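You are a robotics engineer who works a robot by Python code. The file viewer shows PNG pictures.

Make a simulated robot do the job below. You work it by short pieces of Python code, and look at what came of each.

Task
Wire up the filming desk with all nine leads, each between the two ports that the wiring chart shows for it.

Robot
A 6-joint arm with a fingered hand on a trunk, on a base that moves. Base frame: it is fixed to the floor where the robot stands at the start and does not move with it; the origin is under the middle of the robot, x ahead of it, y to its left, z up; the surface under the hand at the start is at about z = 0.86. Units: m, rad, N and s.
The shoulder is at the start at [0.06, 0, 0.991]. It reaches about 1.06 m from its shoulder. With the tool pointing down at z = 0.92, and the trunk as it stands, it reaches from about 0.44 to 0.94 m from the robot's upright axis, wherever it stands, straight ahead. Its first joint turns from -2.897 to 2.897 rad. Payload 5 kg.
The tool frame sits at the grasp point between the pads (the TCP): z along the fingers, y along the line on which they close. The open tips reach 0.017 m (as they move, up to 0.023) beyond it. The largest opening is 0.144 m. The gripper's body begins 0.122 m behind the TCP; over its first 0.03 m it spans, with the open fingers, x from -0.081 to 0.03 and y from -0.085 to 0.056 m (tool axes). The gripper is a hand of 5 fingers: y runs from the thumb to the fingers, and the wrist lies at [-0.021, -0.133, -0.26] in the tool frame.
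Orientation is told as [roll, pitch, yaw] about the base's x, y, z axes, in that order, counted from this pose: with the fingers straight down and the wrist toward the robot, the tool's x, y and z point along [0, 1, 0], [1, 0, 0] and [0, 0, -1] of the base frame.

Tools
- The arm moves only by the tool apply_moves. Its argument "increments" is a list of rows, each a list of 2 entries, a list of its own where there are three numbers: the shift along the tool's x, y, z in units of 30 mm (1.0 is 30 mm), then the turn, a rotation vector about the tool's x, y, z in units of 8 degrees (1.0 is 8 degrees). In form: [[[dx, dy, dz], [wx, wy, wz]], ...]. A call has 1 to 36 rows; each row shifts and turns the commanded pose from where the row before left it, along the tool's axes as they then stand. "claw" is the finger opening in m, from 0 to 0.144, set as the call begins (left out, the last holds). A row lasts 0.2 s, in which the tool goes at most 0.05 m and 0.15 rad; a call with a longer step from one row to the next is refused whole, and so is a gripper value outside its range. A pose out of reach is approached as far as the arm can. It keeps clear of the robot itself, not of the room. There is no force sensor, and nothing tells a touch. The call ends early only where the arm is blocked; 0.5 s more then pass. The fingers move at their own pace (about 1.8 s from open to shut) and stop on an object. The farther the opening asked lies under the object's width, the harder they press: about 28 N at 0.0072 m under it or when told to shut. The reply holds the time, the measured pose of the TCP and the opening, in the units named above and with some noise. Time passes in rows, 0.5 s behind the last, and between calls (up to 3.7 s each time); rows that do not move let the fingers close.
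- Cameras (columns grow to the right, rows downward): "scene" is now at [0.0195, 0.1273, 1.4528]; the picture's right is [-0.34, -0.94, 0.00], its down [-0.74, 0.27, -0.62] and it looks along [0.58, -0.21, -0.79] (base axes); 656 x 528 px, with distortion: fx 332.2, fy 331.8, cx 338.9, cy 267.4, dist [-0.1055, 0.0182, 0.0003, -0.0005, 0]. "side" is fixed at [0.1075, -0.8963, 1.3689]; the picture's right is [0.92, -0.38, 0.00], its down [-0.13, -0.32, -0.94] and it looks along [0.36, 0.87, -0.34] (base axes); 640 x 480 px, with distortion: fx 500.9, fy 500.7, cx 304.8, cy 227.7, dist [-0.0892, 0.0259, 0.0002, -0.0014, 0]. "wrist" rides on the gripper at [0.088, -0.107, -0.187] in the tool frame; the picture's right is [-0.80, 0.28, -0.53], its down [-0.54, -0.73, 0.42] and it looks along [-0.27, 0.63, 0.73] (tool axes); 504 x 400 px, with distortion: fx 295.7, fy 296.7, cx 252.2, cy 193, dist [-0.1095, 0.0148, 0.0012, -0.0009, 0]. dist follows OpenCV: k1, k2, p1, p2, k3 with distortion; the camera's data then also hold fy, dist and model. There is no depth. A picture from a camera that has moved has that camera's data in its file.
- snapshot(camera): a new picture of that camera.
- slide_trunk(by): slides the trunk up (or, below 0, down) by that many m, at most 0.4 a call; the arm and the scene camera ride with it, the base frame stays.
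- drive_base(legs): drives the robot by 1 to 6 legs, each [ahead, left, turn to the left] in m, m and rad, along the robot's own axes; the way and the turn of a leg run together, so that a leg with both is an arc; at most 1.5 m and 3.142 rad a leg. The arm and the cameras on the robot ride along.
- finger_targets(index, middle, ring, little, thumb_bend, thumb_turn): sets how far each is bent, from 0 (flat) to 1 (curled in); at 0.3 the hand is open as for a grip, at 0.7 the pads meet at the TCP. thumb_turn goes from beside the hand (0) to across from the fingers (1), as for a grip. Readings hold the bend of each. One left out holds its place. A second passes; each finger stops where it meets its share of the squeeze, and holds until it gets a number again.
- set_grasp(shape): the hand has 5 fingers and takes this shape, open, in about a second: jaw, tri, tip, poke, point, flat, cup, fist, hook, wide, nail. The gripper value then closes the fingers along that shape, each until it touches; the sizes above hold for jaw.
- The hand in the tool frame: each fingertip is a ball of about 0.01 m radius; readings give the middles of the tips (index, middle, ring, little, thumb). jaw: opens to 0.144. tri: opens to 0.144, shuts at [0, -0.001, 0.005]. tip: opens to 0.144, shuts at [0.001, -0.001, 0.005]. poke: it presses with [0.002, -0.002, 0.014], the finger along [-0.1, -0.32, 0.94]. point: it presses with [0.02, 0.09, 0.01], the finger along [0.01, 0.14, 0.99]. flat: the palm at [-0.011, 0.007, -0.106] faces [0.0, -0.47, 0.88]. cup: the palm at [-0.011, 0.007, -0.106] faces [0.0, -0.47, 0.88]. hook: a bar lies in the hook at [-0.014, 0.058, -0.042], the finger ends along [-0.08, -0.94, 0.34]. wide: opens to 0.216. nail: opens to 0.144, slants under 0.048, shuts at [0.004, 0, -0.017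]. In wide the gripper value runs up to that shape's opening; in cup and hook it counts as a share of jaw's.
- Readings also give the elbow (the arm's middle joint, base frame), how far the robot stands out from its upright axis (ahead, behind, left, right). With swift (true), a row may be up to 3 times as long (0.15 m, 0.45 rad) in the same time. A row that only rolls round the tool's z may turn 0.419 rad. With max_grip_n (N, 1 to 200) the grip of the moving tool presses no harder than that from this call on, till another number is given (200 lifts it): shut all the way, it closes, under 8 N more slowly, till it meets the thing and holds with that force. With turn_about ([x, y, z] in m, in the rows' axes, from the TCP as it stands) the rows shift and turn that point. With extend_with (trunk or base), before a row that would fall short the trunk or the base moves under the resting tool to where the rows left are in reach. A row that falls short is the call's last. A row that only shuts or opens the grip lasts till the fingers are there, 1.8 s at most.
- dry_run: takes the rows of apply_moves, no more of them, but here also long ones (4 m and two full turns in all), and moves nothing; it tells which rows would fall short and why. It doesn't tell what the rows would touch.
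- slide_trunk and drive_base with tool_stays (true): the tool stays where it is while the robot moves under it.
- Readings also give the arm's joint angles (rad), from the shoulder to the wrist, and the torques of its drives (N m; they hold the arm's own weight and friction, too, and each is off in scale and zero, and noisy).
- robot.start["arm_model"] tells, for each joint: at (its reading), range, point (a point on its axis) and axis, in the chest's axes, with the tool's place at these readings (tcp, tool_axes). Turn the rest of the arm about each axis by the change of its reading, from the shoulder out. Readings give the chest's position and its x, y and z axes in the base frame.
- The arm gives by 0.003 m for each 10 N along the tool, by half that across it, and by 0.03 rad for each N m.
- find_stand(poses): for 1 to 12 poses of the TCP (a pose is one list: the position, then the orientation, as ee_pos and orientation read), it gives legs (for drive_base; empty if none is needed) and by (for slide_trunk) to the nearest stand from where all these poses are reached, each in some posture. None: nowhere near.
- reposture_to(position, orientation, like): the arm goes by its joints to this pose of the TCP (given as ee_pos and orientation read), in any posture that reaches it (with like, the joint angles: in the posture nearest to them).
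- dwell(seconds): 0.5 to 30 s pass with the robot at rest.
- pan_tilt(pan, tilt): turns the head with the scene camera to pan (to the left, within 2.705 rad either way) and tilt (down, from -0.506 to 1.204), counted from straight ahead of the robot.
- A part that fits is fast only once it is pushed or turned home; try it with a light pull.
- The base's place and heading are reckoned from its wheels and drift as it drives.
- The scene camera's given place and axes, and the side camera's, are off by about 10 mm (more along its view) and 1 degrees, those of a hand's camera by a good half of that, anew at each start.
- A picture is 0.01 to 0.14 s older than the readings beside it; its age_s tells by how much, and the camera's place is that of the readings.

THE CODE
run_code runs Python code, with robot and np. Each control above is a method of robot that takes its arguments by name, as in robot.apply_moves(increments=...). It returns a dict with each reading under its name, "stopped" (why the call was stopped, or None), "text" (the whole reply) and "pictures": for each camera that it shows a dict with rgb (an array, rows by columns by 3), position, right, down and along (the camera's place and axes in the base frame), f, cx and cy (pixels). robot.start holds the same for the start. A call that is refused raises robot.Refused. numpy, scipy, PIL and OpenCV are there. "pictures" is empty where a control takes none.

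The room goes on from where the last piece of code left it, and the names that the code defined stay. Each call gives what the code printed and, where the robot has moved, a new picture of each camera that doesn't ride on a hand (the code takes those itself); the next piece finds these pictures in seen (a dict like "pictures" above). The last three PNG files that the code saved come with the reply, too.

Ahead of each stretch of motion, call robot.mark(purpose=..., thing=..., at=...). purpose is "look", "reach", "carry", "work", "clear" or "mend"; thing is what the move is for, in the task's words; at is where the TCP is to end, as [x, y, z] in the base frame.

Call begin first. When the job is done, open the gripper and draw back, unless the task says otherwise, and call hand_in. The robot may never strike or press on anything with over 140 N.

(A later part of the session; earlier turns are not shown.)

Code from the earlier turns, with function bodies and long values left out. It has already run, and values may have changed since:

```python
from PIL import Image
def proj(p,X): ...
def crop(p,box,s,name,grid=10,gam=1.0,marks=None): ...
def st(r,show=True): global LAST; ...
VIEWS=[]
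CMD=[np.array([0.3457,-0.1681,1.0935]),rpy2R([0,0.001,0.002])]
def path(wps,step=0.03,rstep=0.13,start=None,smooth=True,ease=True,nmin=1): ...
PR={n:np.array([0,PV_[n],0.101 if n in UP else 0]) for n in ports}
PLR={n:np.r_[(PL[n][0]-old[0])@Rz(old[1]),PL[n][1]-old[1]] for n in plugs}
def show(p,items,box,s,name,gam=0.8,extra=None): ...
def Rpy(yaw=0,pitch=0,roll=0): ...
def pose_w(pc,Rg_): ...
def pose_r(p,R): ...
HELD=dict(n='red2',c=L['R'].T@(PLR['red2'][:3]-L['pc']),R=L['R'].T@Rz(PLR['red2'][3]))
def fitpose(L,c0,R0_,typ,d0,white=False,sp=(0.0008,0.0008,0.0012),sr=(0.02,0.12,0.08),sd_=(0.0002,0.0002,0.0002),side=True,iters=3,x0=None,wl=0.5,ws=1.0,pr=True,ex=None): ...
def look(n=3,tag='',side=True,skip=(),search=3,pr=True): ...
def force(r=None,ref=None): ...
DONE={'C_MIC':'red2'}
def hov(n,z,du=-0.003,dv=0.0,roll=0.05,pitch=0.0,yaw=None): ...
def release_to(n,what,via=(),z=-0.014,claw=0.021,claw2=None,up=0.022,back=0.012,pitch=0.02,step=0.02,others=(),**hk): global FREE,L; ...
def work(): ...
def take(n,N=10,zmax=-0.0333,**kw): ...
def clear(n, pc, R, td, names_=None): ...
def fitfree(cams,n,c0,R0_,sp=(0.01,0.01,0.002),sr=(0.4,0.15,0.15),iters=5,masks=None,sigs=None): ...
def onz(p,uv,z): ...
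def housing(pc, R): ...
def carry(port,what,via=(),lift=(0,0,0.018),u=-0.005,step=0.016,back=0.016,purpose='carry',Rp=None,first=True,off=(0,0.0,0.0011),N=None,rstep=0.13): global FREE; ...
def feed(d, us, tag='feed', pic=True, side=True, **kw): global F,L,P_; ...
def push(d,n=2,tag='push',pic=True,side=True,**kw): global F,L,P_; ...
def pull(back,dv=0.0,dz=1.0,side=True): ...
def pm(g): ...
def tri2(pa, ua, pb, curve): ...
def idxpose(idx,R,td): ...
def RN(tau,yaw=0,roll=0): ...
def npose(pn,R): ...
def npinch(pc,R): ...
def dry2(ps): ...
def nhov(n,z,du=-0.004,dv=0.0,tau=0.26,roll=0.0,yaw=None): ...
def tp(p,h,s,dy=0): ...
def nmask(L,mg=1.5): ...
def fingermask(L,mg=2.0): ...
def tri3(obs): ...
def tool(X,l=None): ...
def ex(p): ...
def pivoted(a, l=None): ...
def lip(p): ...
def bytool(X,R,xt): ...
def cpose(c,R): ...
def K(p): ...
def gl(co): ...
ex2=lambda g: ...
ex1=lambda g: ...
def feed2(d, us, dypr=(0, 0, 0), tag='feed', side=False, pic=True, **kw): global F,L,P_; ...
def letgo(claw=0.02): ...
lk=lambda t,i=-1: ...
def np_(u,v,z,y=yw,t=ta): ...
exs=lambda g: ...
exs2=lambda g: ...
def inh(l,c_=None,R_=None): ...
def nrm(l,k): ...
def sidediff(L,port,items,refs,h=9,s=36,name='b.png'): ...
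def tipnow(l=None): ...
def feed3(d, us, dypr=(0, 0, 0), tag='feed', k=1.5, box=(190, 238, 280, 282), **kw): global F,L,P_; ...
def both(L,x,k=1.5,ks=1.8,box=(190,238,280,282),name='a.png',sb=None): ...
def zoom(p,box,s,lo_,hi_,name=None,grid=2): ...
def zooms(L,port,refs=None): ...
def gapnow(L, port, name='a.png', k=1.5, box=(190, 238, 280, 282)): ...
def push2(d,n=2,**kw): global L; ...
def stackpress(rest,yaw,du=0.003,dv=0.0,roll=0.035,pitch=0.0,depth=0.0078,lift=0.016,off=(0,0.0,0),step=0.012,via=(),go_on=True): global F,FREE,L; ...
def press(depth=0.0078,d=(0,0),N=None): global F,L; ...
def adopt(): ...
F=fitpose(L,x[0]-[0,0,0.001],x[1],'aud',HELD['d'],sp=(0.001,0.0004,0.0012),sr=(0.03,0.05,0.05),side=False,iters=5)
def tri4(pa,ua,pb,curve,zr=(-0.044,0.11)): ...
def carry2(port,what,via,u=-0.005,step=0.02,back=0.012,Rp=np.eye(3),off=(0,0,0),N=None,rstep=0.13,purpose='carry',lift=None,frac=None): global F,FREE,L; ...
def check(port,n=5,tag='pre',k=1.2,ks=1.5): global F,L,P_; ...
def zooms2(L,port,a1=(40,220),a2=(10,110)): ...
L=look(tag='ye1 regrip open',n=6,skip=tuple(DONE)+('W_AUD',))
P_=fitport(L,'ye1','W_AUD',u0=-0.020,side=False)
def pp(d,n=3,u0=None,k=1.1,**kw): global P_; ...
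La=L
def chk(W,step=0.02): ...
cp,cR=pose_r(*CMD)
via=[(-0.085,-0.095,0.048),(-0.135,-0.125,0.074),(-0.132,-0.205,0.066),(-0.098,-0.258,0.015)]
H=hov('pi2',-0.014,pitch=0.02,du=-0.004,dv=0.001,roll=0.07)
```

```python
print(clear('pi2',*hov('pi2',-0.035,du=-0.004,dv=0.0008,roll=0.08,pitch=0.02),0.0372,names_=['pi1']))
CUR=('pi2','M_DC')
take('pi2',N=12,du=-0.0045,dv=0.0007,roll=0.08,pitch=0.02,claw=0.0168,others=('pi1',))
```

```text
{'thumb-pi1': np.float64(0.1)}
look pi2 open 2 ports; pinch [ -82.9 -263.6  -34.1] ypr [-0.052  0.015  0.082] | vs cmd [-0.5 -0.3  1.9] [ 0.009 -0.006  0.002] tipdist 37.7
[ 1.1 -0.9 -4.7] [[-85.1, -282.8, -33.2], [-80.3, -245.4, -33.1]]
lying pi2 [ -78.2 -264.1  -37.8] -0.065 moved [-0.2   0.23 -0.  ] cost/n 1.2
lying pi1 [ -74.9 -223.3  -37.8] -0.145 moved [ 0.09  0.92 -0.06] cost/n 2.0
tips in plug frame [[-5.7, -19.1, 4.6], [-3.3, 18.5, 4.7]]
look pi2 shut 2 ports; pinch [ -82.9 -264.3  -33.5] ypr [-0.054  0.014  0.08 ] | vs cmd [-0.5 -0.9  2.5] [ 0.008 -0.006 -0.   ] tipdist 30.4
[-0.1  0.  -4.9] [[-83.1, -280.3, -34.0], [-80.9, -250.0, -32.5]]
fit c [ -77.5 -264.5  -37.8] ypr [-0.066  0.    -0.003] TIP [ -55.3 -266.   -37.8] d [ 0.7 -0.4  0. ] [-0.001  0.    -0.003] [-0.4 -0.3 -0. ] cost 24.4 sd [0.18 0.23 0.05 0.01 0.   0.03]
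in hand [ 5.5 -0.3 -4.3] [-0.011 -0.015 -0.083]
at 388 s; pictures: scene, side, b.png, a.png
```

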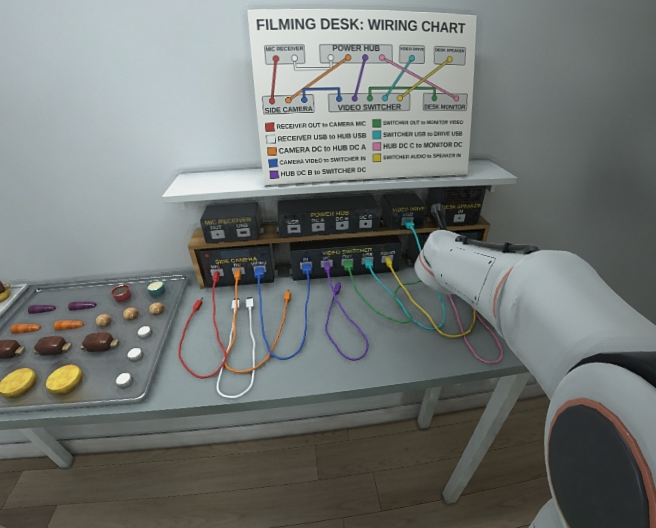

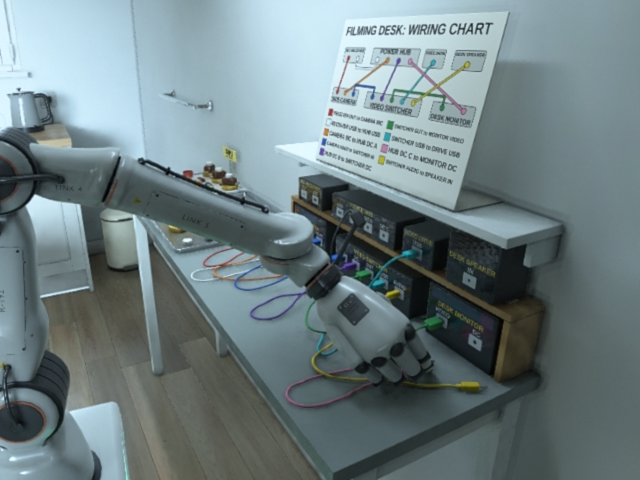

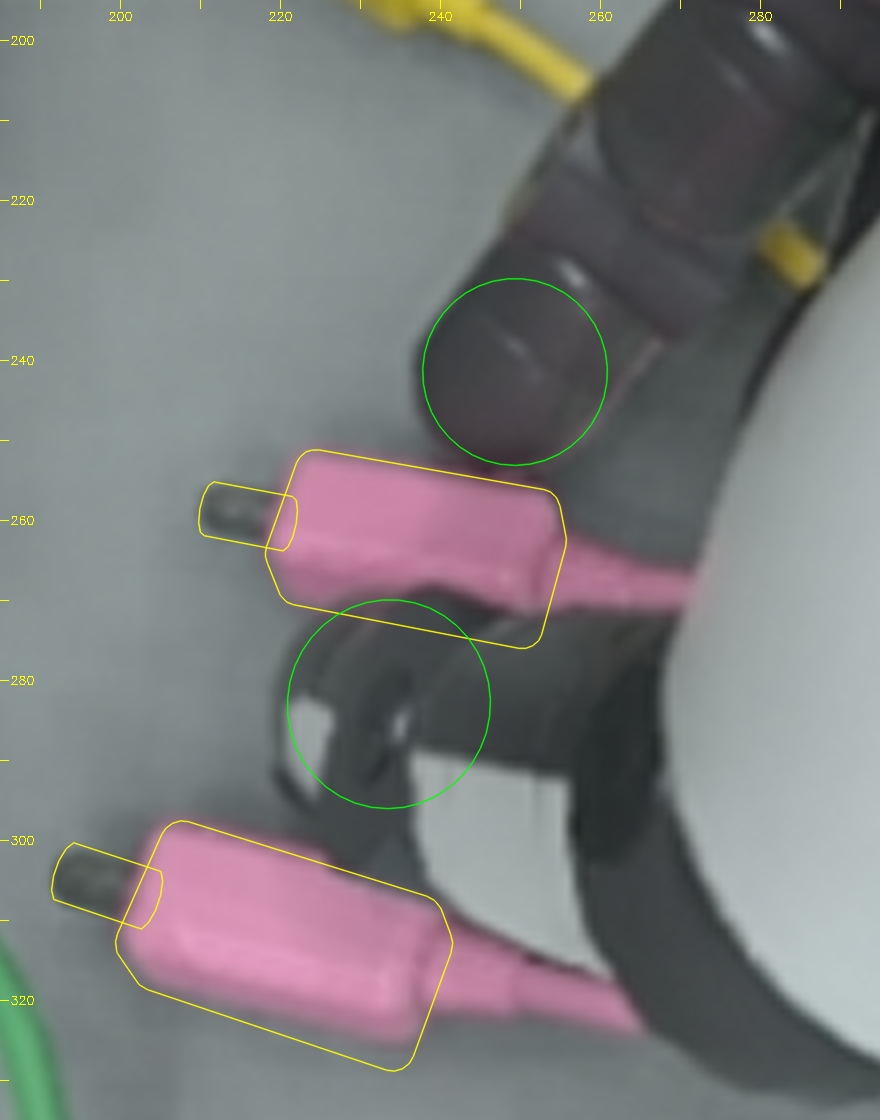

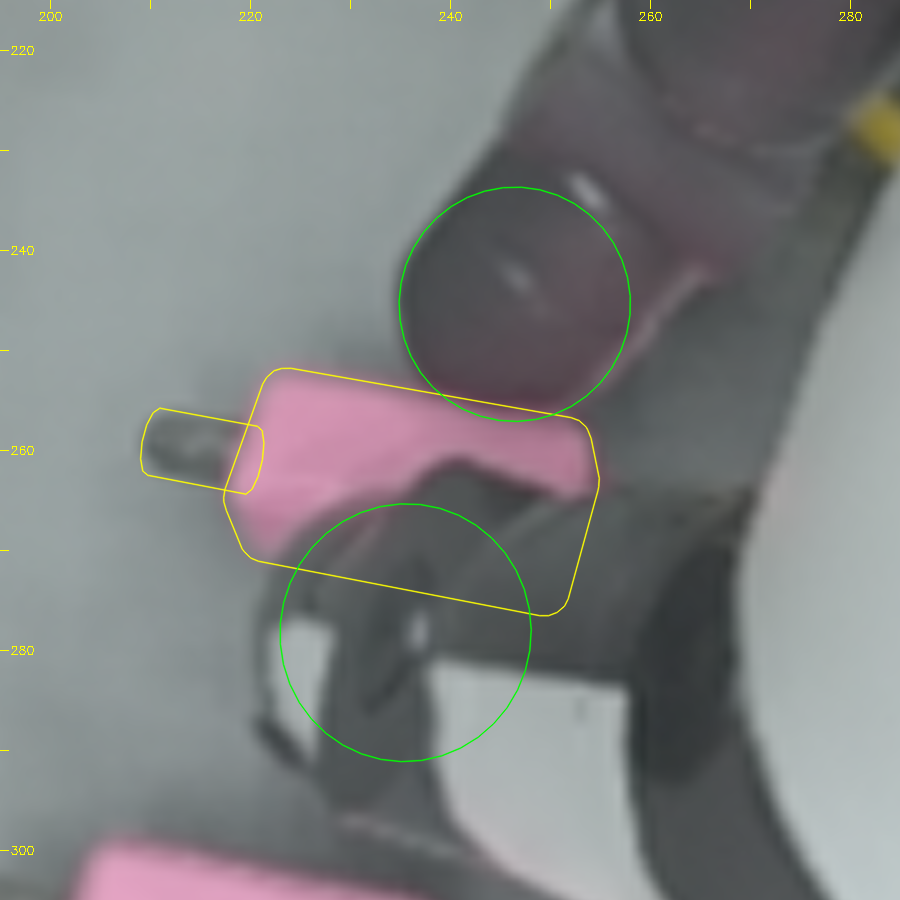

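```python
carry2('M_DC','pink plug to M_DC',[(-0.066,-0.285,-0.002)],Rp=Rpy(0,0,-0.02),N=15,off=(0,0.001,0.0009),lift=(0,0,0.016),step=0.014)
zooms2(L,'M_DC',(30,190))
```

```text
rows 11 camera gap 41.1
look pi2 pre 0 ports; pinch [ -33.7 -300.     4.5] ypr [0.011 0.016 0.062] | vs cmd [-1.  -1.  -0.7] [-0.001  0.002 -0.001] tipdist 29.4
[] 0.0067 [-0.0002, 0.0136, 0.0062] [0.0008, -0.0157, 0.0045] [0. 0. 0.]
fit c [ -28.8 -300.     0.3] ypr [-0.002  0.019 -0.033] TIP [  -6.6 -300.1   -0.2] d [-0.5 -0.   0.1] [-0.     0.017 -0.011] [-0. -0. -0.] cost 16.1 sd [0.3  0.32 0.62 0.02 0.03 0.04]
tip by calibration [-6.  -0.   0.1] by picture [-6.6 -0.1 -0.2]
port at [203.85 257.96] [474.46 341.8 ]
at 391 s; pictures: scene, side, a.png, b.png
```

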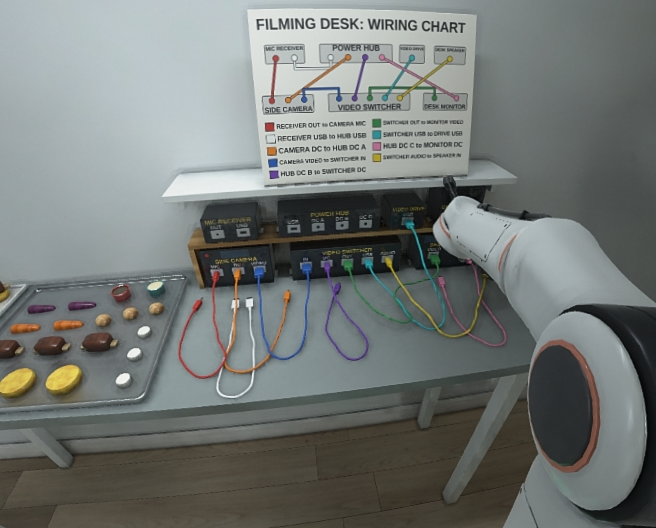

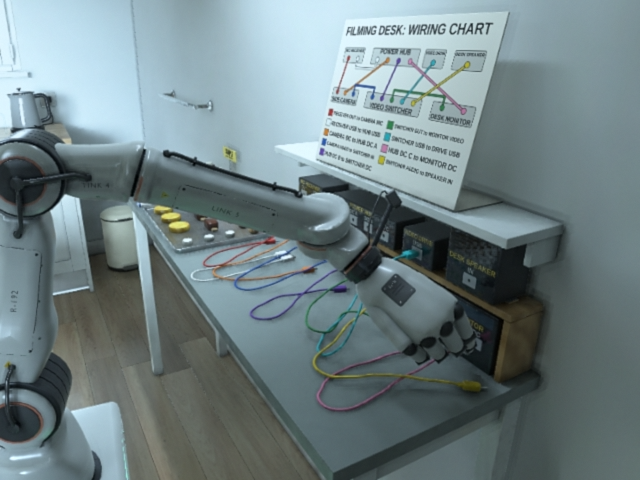

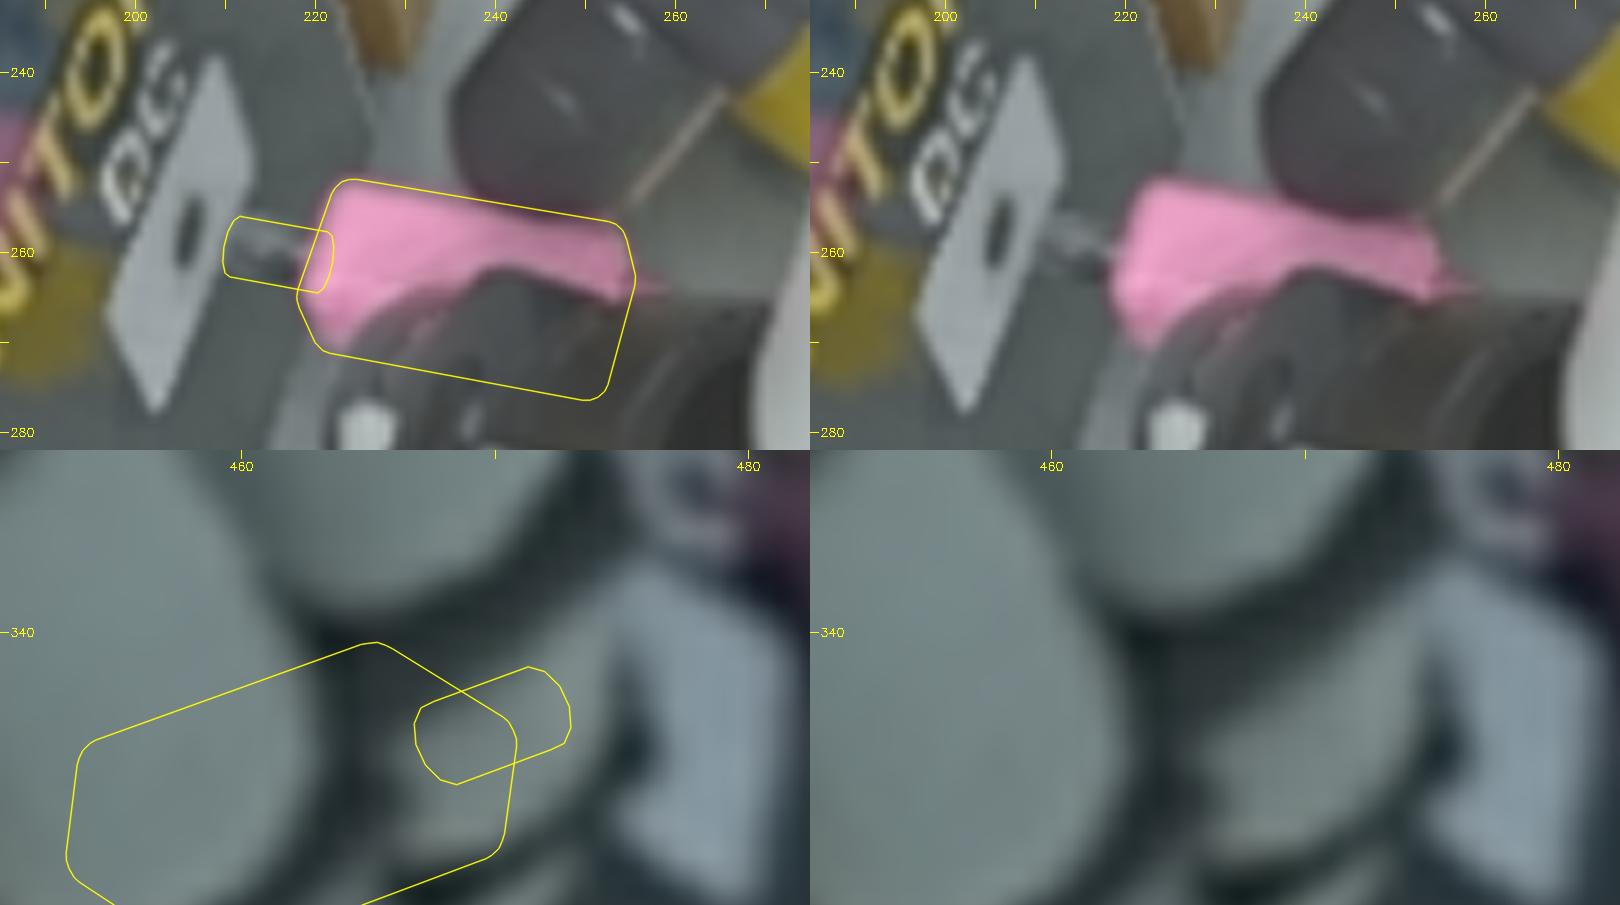

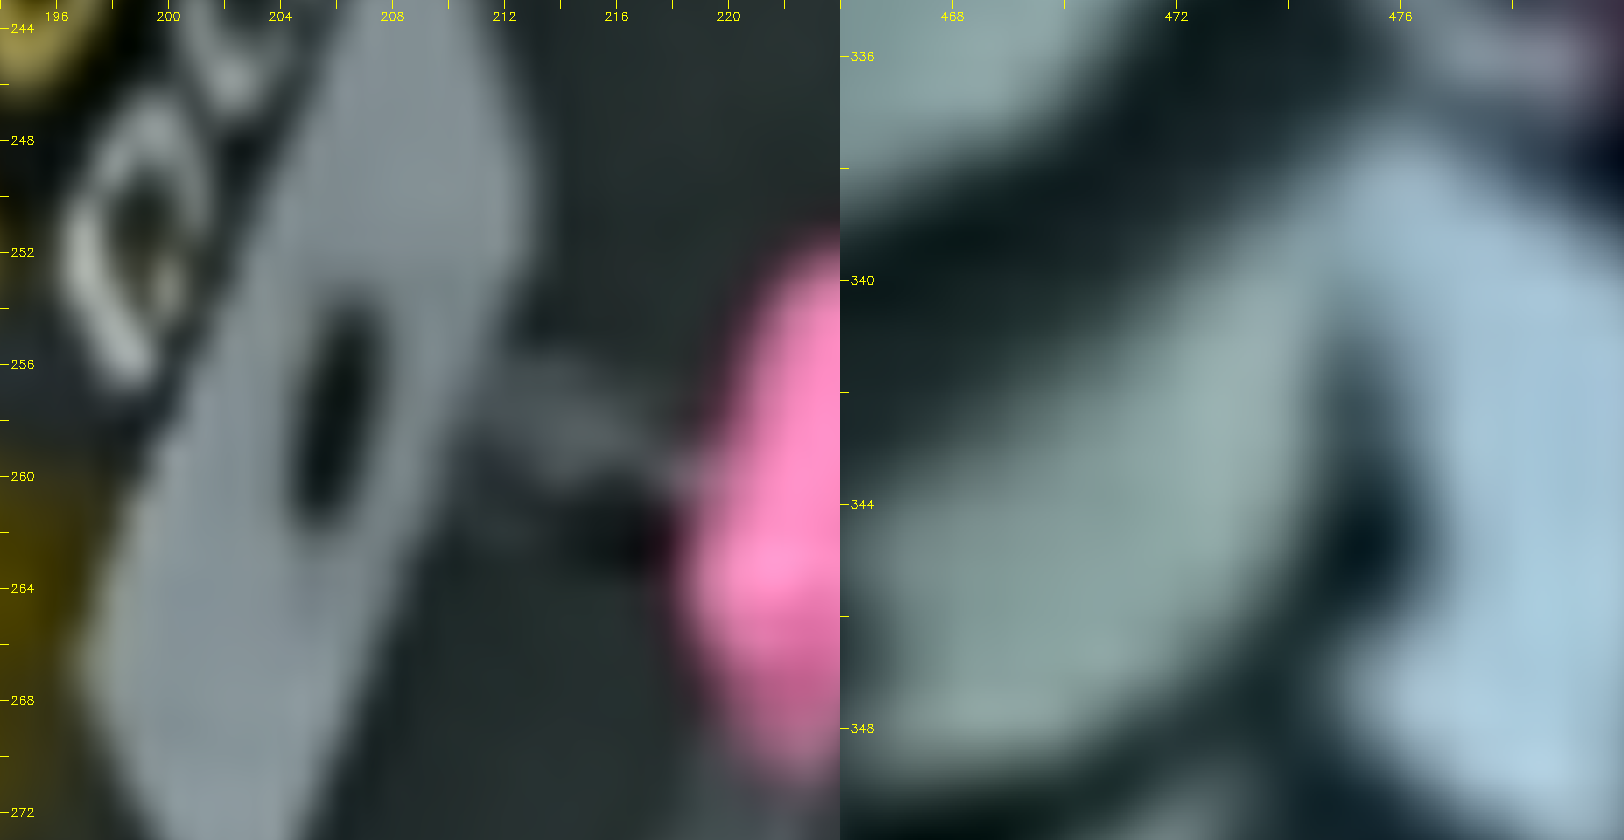

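```python
def check2(port,n=6,tag='pre',k=1.2,ks=1.5):
    global L,F,P_
    L=look(tag=HELD['n']+' '+tag,n=n,skip=tuple(DONE));print(list(VIEWS[L['i']]['ob']),LAST['gripper_width'],LAST['fingertips'][0],LAST['fingertips'][4],force())
    x=inh(L);F=fitpose(L,x[0],x[1],x[2],HELD['d'],white=HELD['n'][:2]=='wh',sp=(0.001,0.0004,0.001),sr=(0.025,0.05,0.05),sd_=(0.0001,)*3,side=False,wl=0.3,iters=4);P_=F
    print('tip by calibration',((tipnow()-PR[port])*1000).round(1),'by picture',((F['tip']-PR[port])*1000).round(1))
    print('port px',proj(L['cam'],PR[port])[0].round(2),'tip px',proj(L['cam'],F['tip'])[0].round(2))
    both(L,(F['c'],F['R'],x[2]),k=k,ks=ks,box=(185,232,275,282),sb=tuple(np.tile(proj(L['side'],PR[port])[0],2)+[-24,-9,8,9]))
check2('M_DC')
print(PR['M_DC'])
for t in ('pi2 shut',): print((lk(t)['tips']-lk(t)['pc'])@lk(t)['R']*1000)
print((L['tips']-L['pc'])@L['R']*1000)
```

```text
look pi2 pre 0 ports; pinch [ -33.7 -300.     4.5] ypr [0.011 0.016 0.062] | vs cmd [-1.  -1.  -0.7] [-0.001  0.002 -0.001] tipdist 29.4
[] 0.0067 [-0.0002, 0.0136, 0.0062] [0.0008, -0.0157, 0.0045] [0. 0. 0.]
fit c [ -28.8 -300.     0.2] ypr [-0.002  0.018 -0.033] TIP [  -6.6 -300.1   -0.2] d [-0.5 -0.   0.1] [-0.001  0.016 -0.012] [-0. -0. -0.] cost 15.4 sd [0.3  0.32 0.62 0.02 0.03 0.04]
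tip by calibration [-6.  -0.   0.1] by picture [-6.6 -0.1 -0.2]
port px [203.85 257.96] tip px [211.28 259.37]
[ 0.  -0.3  0. ]
[[  0.6506 -16.037    0.7759]
 [  1.2142  14.3713  -0.1774]]
[[ -0.1176 -14.6491  -0.1695]
 [  1.0334  14.6939   0.0306]]
at 391 s; pictures: a.png
```

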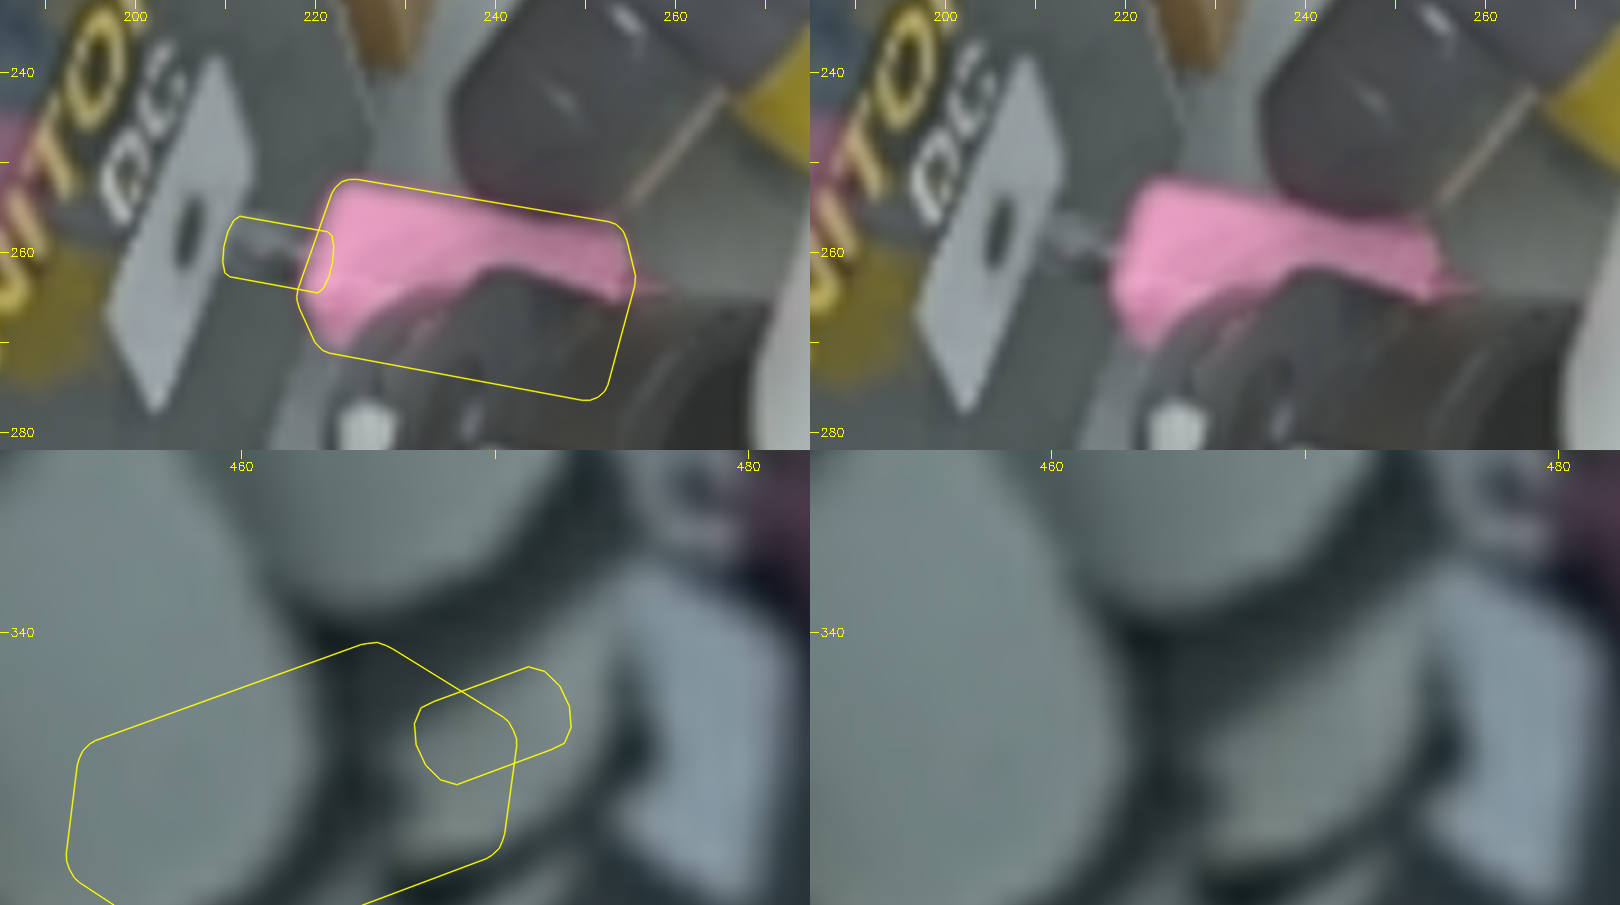

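```python
feed3((-0.4,0.1),(2.0,3.6))
zooms2(L,'M_DC',(30,190))
```

```text
look pi2 feed 1 ports; pinch [ -28.  -299.5    5.3] ypr [0.011 0.015 0.064] | vs cmd [ 1.  0. -0.] [-0.001  0.001  0.001] tipdist 29.4
['S_IN'] force [-0.3  0.4  0.6] cmd [ -29.1 -299.5    5.3]
tip [-0.4  0.6  0.9] [-0.001  0.001 -0.019]
port at [210.63 259.08] [474.46 341.8 ]
at 392 s; pictures: scene, side, a.png, b.png
```

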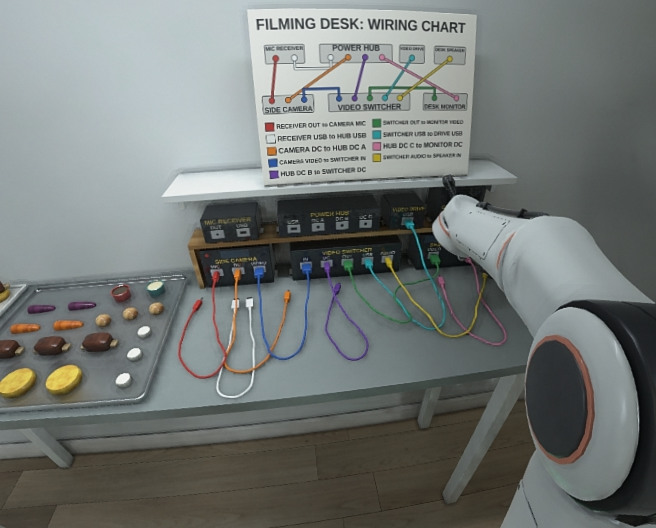

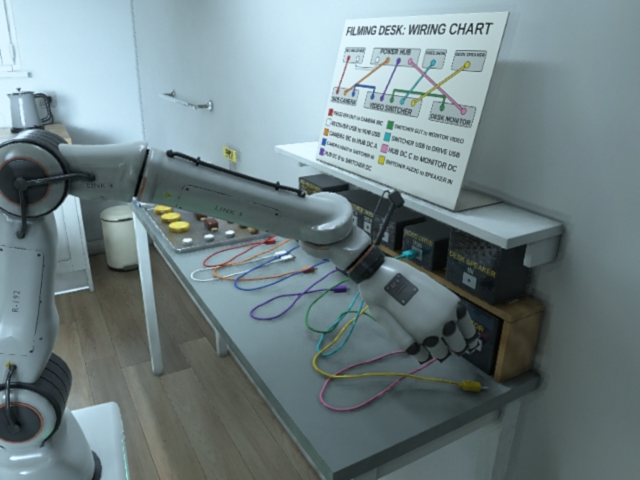

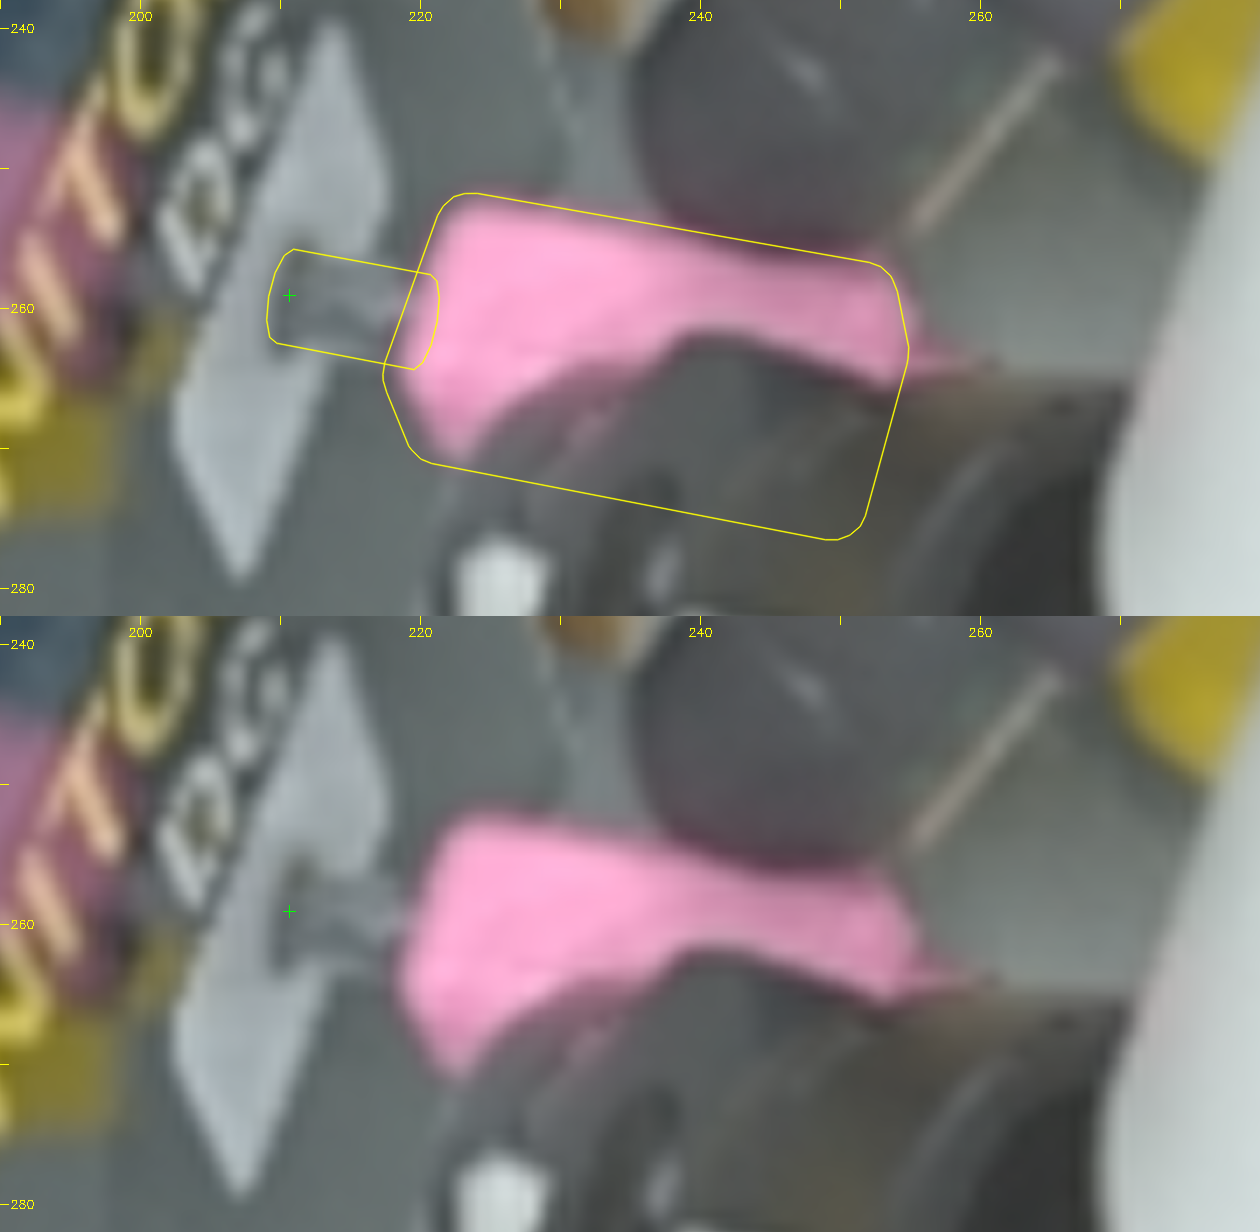

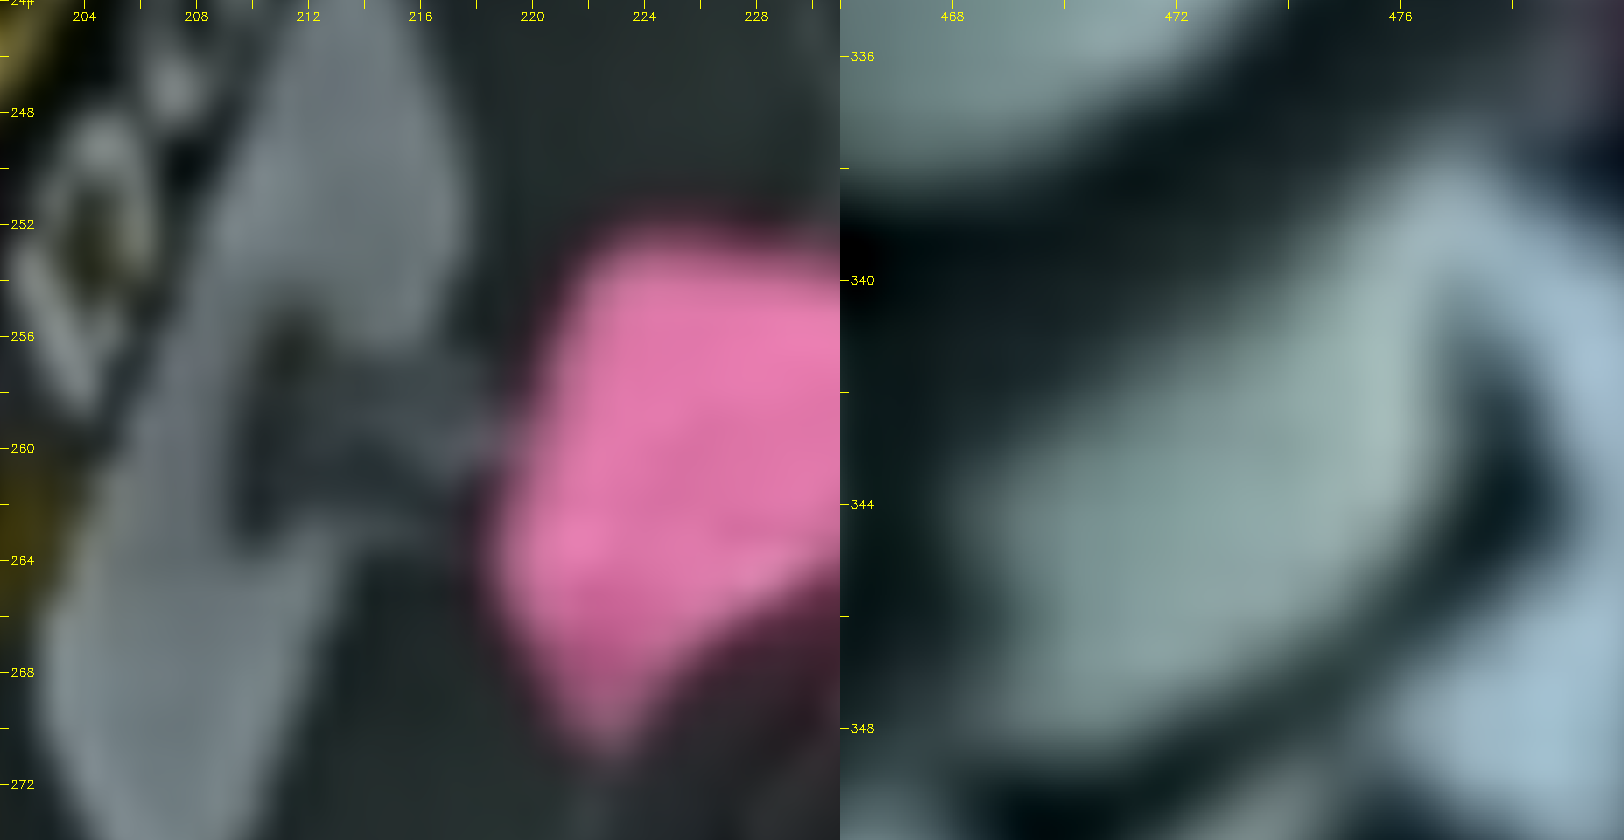

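```python
work()
P_=dict(c=PR['M_DC']+[-0.0225,0,0])
pp((4.5,-0.2,-0.5),n=3,u0=-0.019)
```

```text
look pi2 push 0 ports; pinch [ -26.  -300.     6.4] ypr [0.011 0.016 0.063] | vs cmd [-1.5 -0.3  1.6] [-0.001  0.002 -0.   ] tipdist 28.4
[] force [ 3.7 -0.3 -0.3] cmd [ -24.6 -299.7    4.8] read [ -25.4 -297.9    7. ] [-0.0002, 0.0136, 0.0062] [0.0011, -0.0147, 0.0042]
in port M_DC gap mm 7.7 ypr [ 0.034  0.033 -0.037] off [-0.5  0.3] cost 8.4
[ -21.3 -301.     0.7] [[-26.0, -314.6, 5.3], [-25.2, -286.3, 7.8]]
at 393 s; pictures: scene, side, b.png
```

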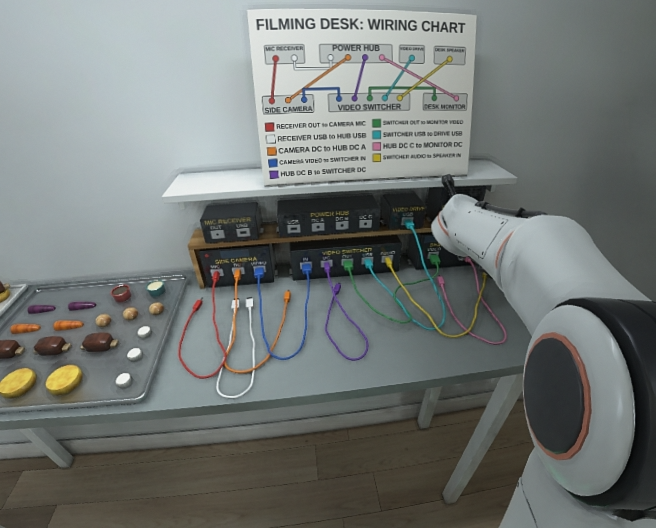

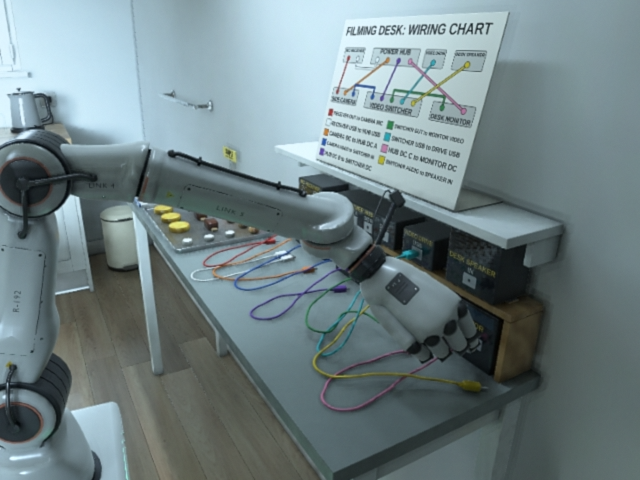

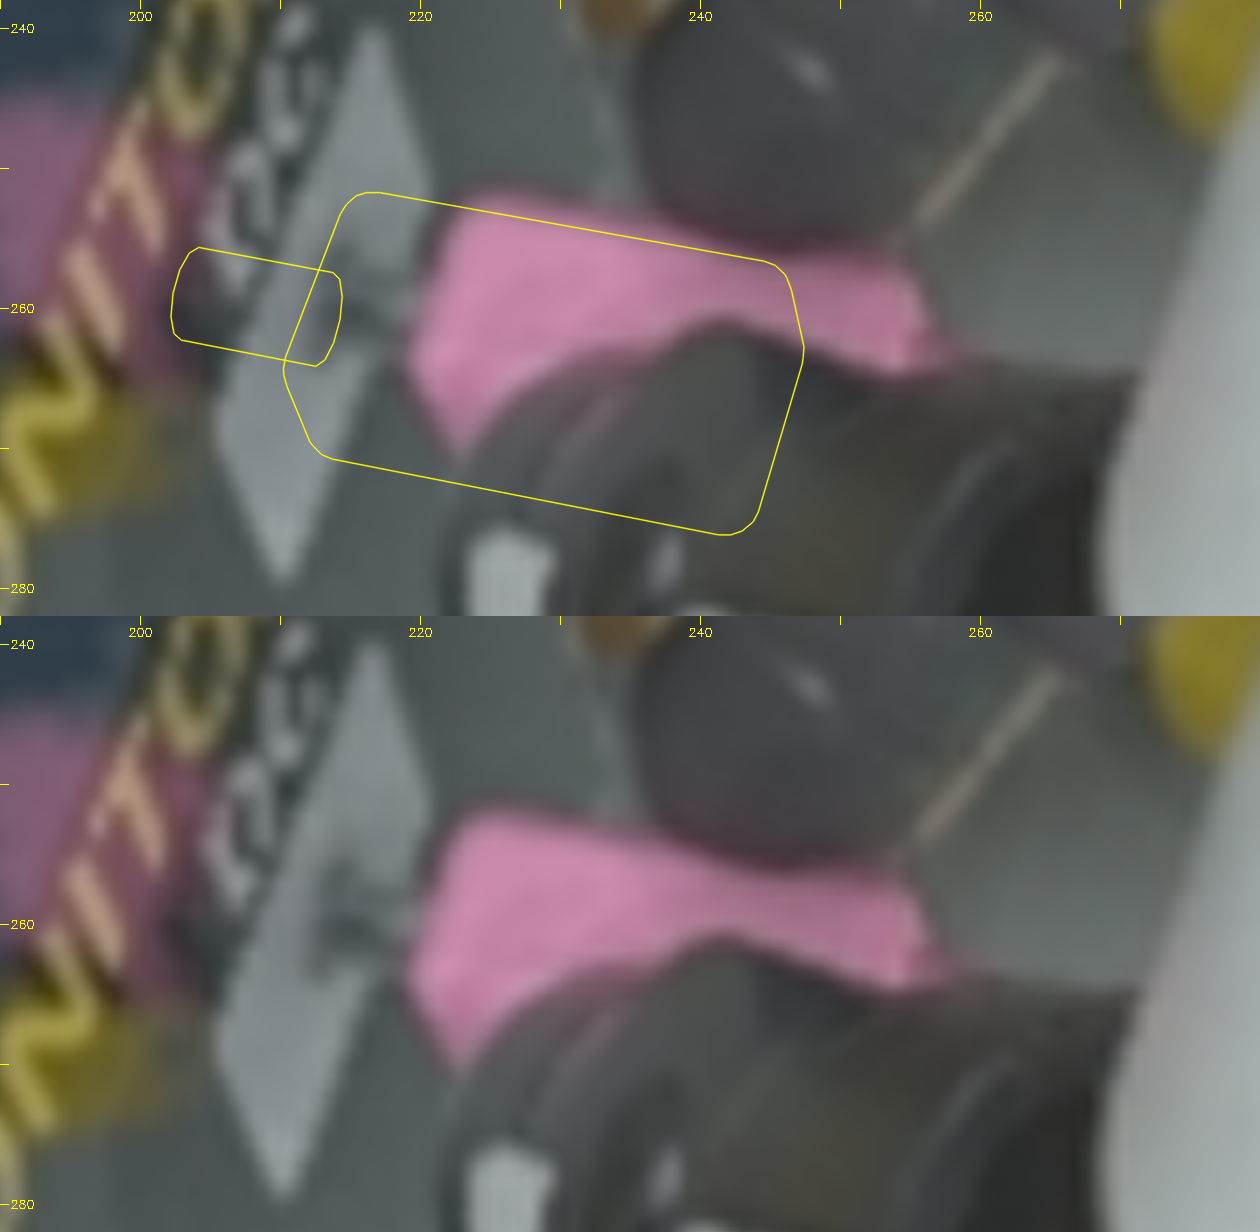

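```python
pp((6.5,0.9,-1.0),n=3,u0=-0.017,claw=0.0,max_grip_n=18)
```

```text
look pi2 push 0 ports; pinch [ -21.6 -300.     4. ] ypr [0.009 0.016 0.063] | vs cmd [-3.6 -1.2  0.2] [-0.003  0.002 -0.001] tipdist 27.5
[] force [11.4 -0.1 -2.2] cmd [ -18.1 -298.8    3.8] read [ -22.8 -298.8    6.2] [-0.0002, 0.0136, 0.0062] [0.0, -0.0138, 0.004]
in port M_DC gap mm 5.31 ypr [ 0.026  0.024 -0.122] off [ 0. -0.] cost 10.1
[ -18.9 -300.3    0.3] [[-21.6, -314.6, 2.9], [-21.7, -287.1, 4.8]]
at 394 s; pictures: scene, side, b.png
```

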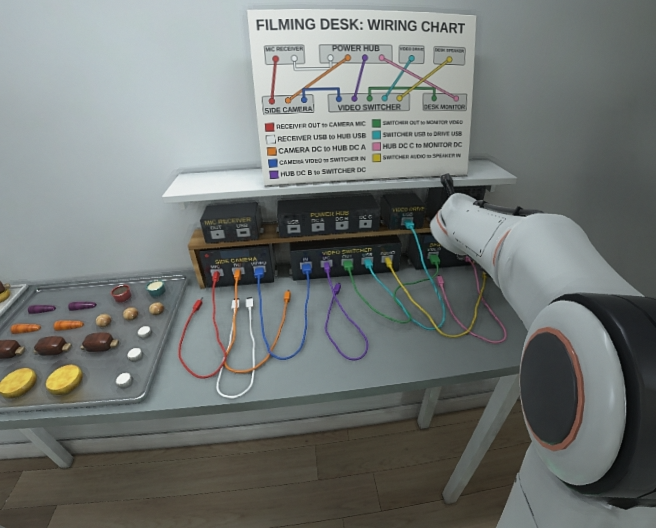

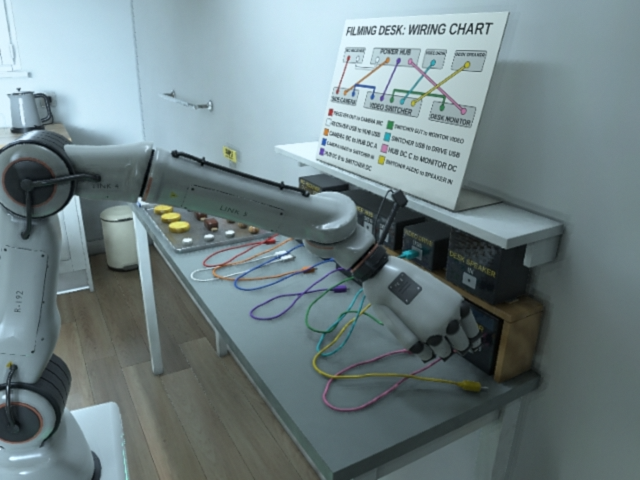

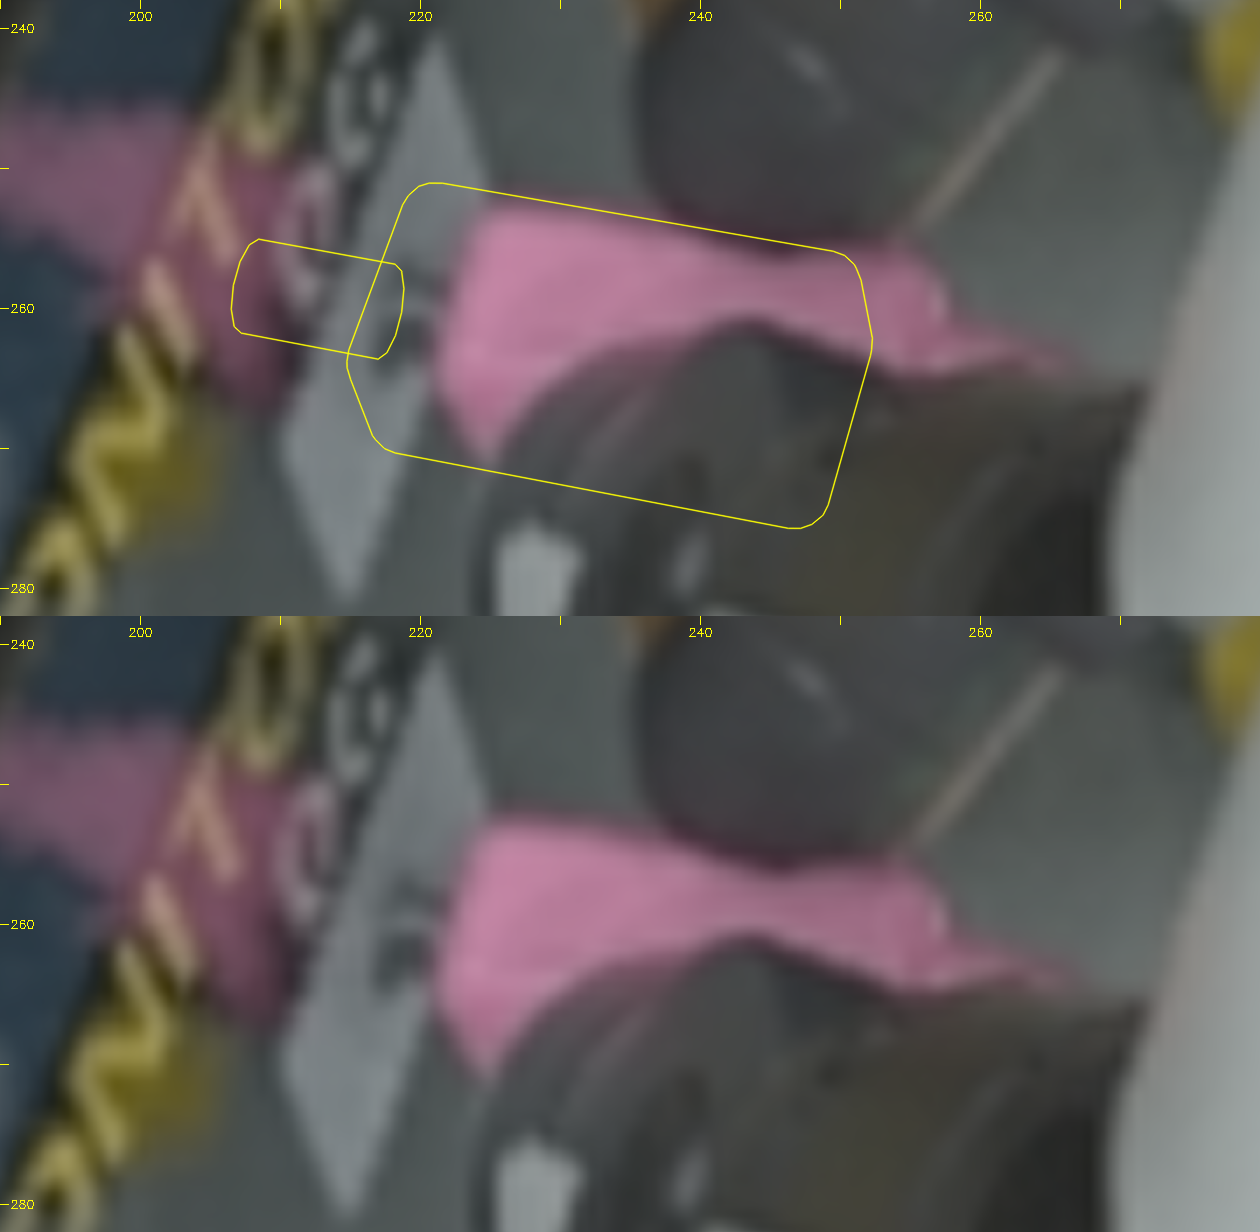

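```python
pp((5.0,1.2,-0.3),n=3,u0=-0.015)
```

```text
look pi2 push 0 ports; pinch [ -16.9 -299.9    5.2] ypr [0.008 0.017 0.061] | vs cmd [-3.9 -2.3  1.6] [-0.004  0.003 -0.002] tipdist 27.4
[] force [13.   1.2 -0.8] cmd [ -13.1 -297.6    3.5] read [ -17.8 -299.8    5.3] [-0.0002, 0.0136, 0.0062] [0.0009, -0.0137, 0.0044]
in port M_DC gap mm 0.02 ypr [ 0.01   0.01  -0.095] off [-0.1  0. ] cost 20.9
[ -13.7 -300.2    0.2] [[-17.0, -314.5, 4.1], [-16.1, -287.2, 6.2]]
at 395 s; pictures: scene, side, b.png
```

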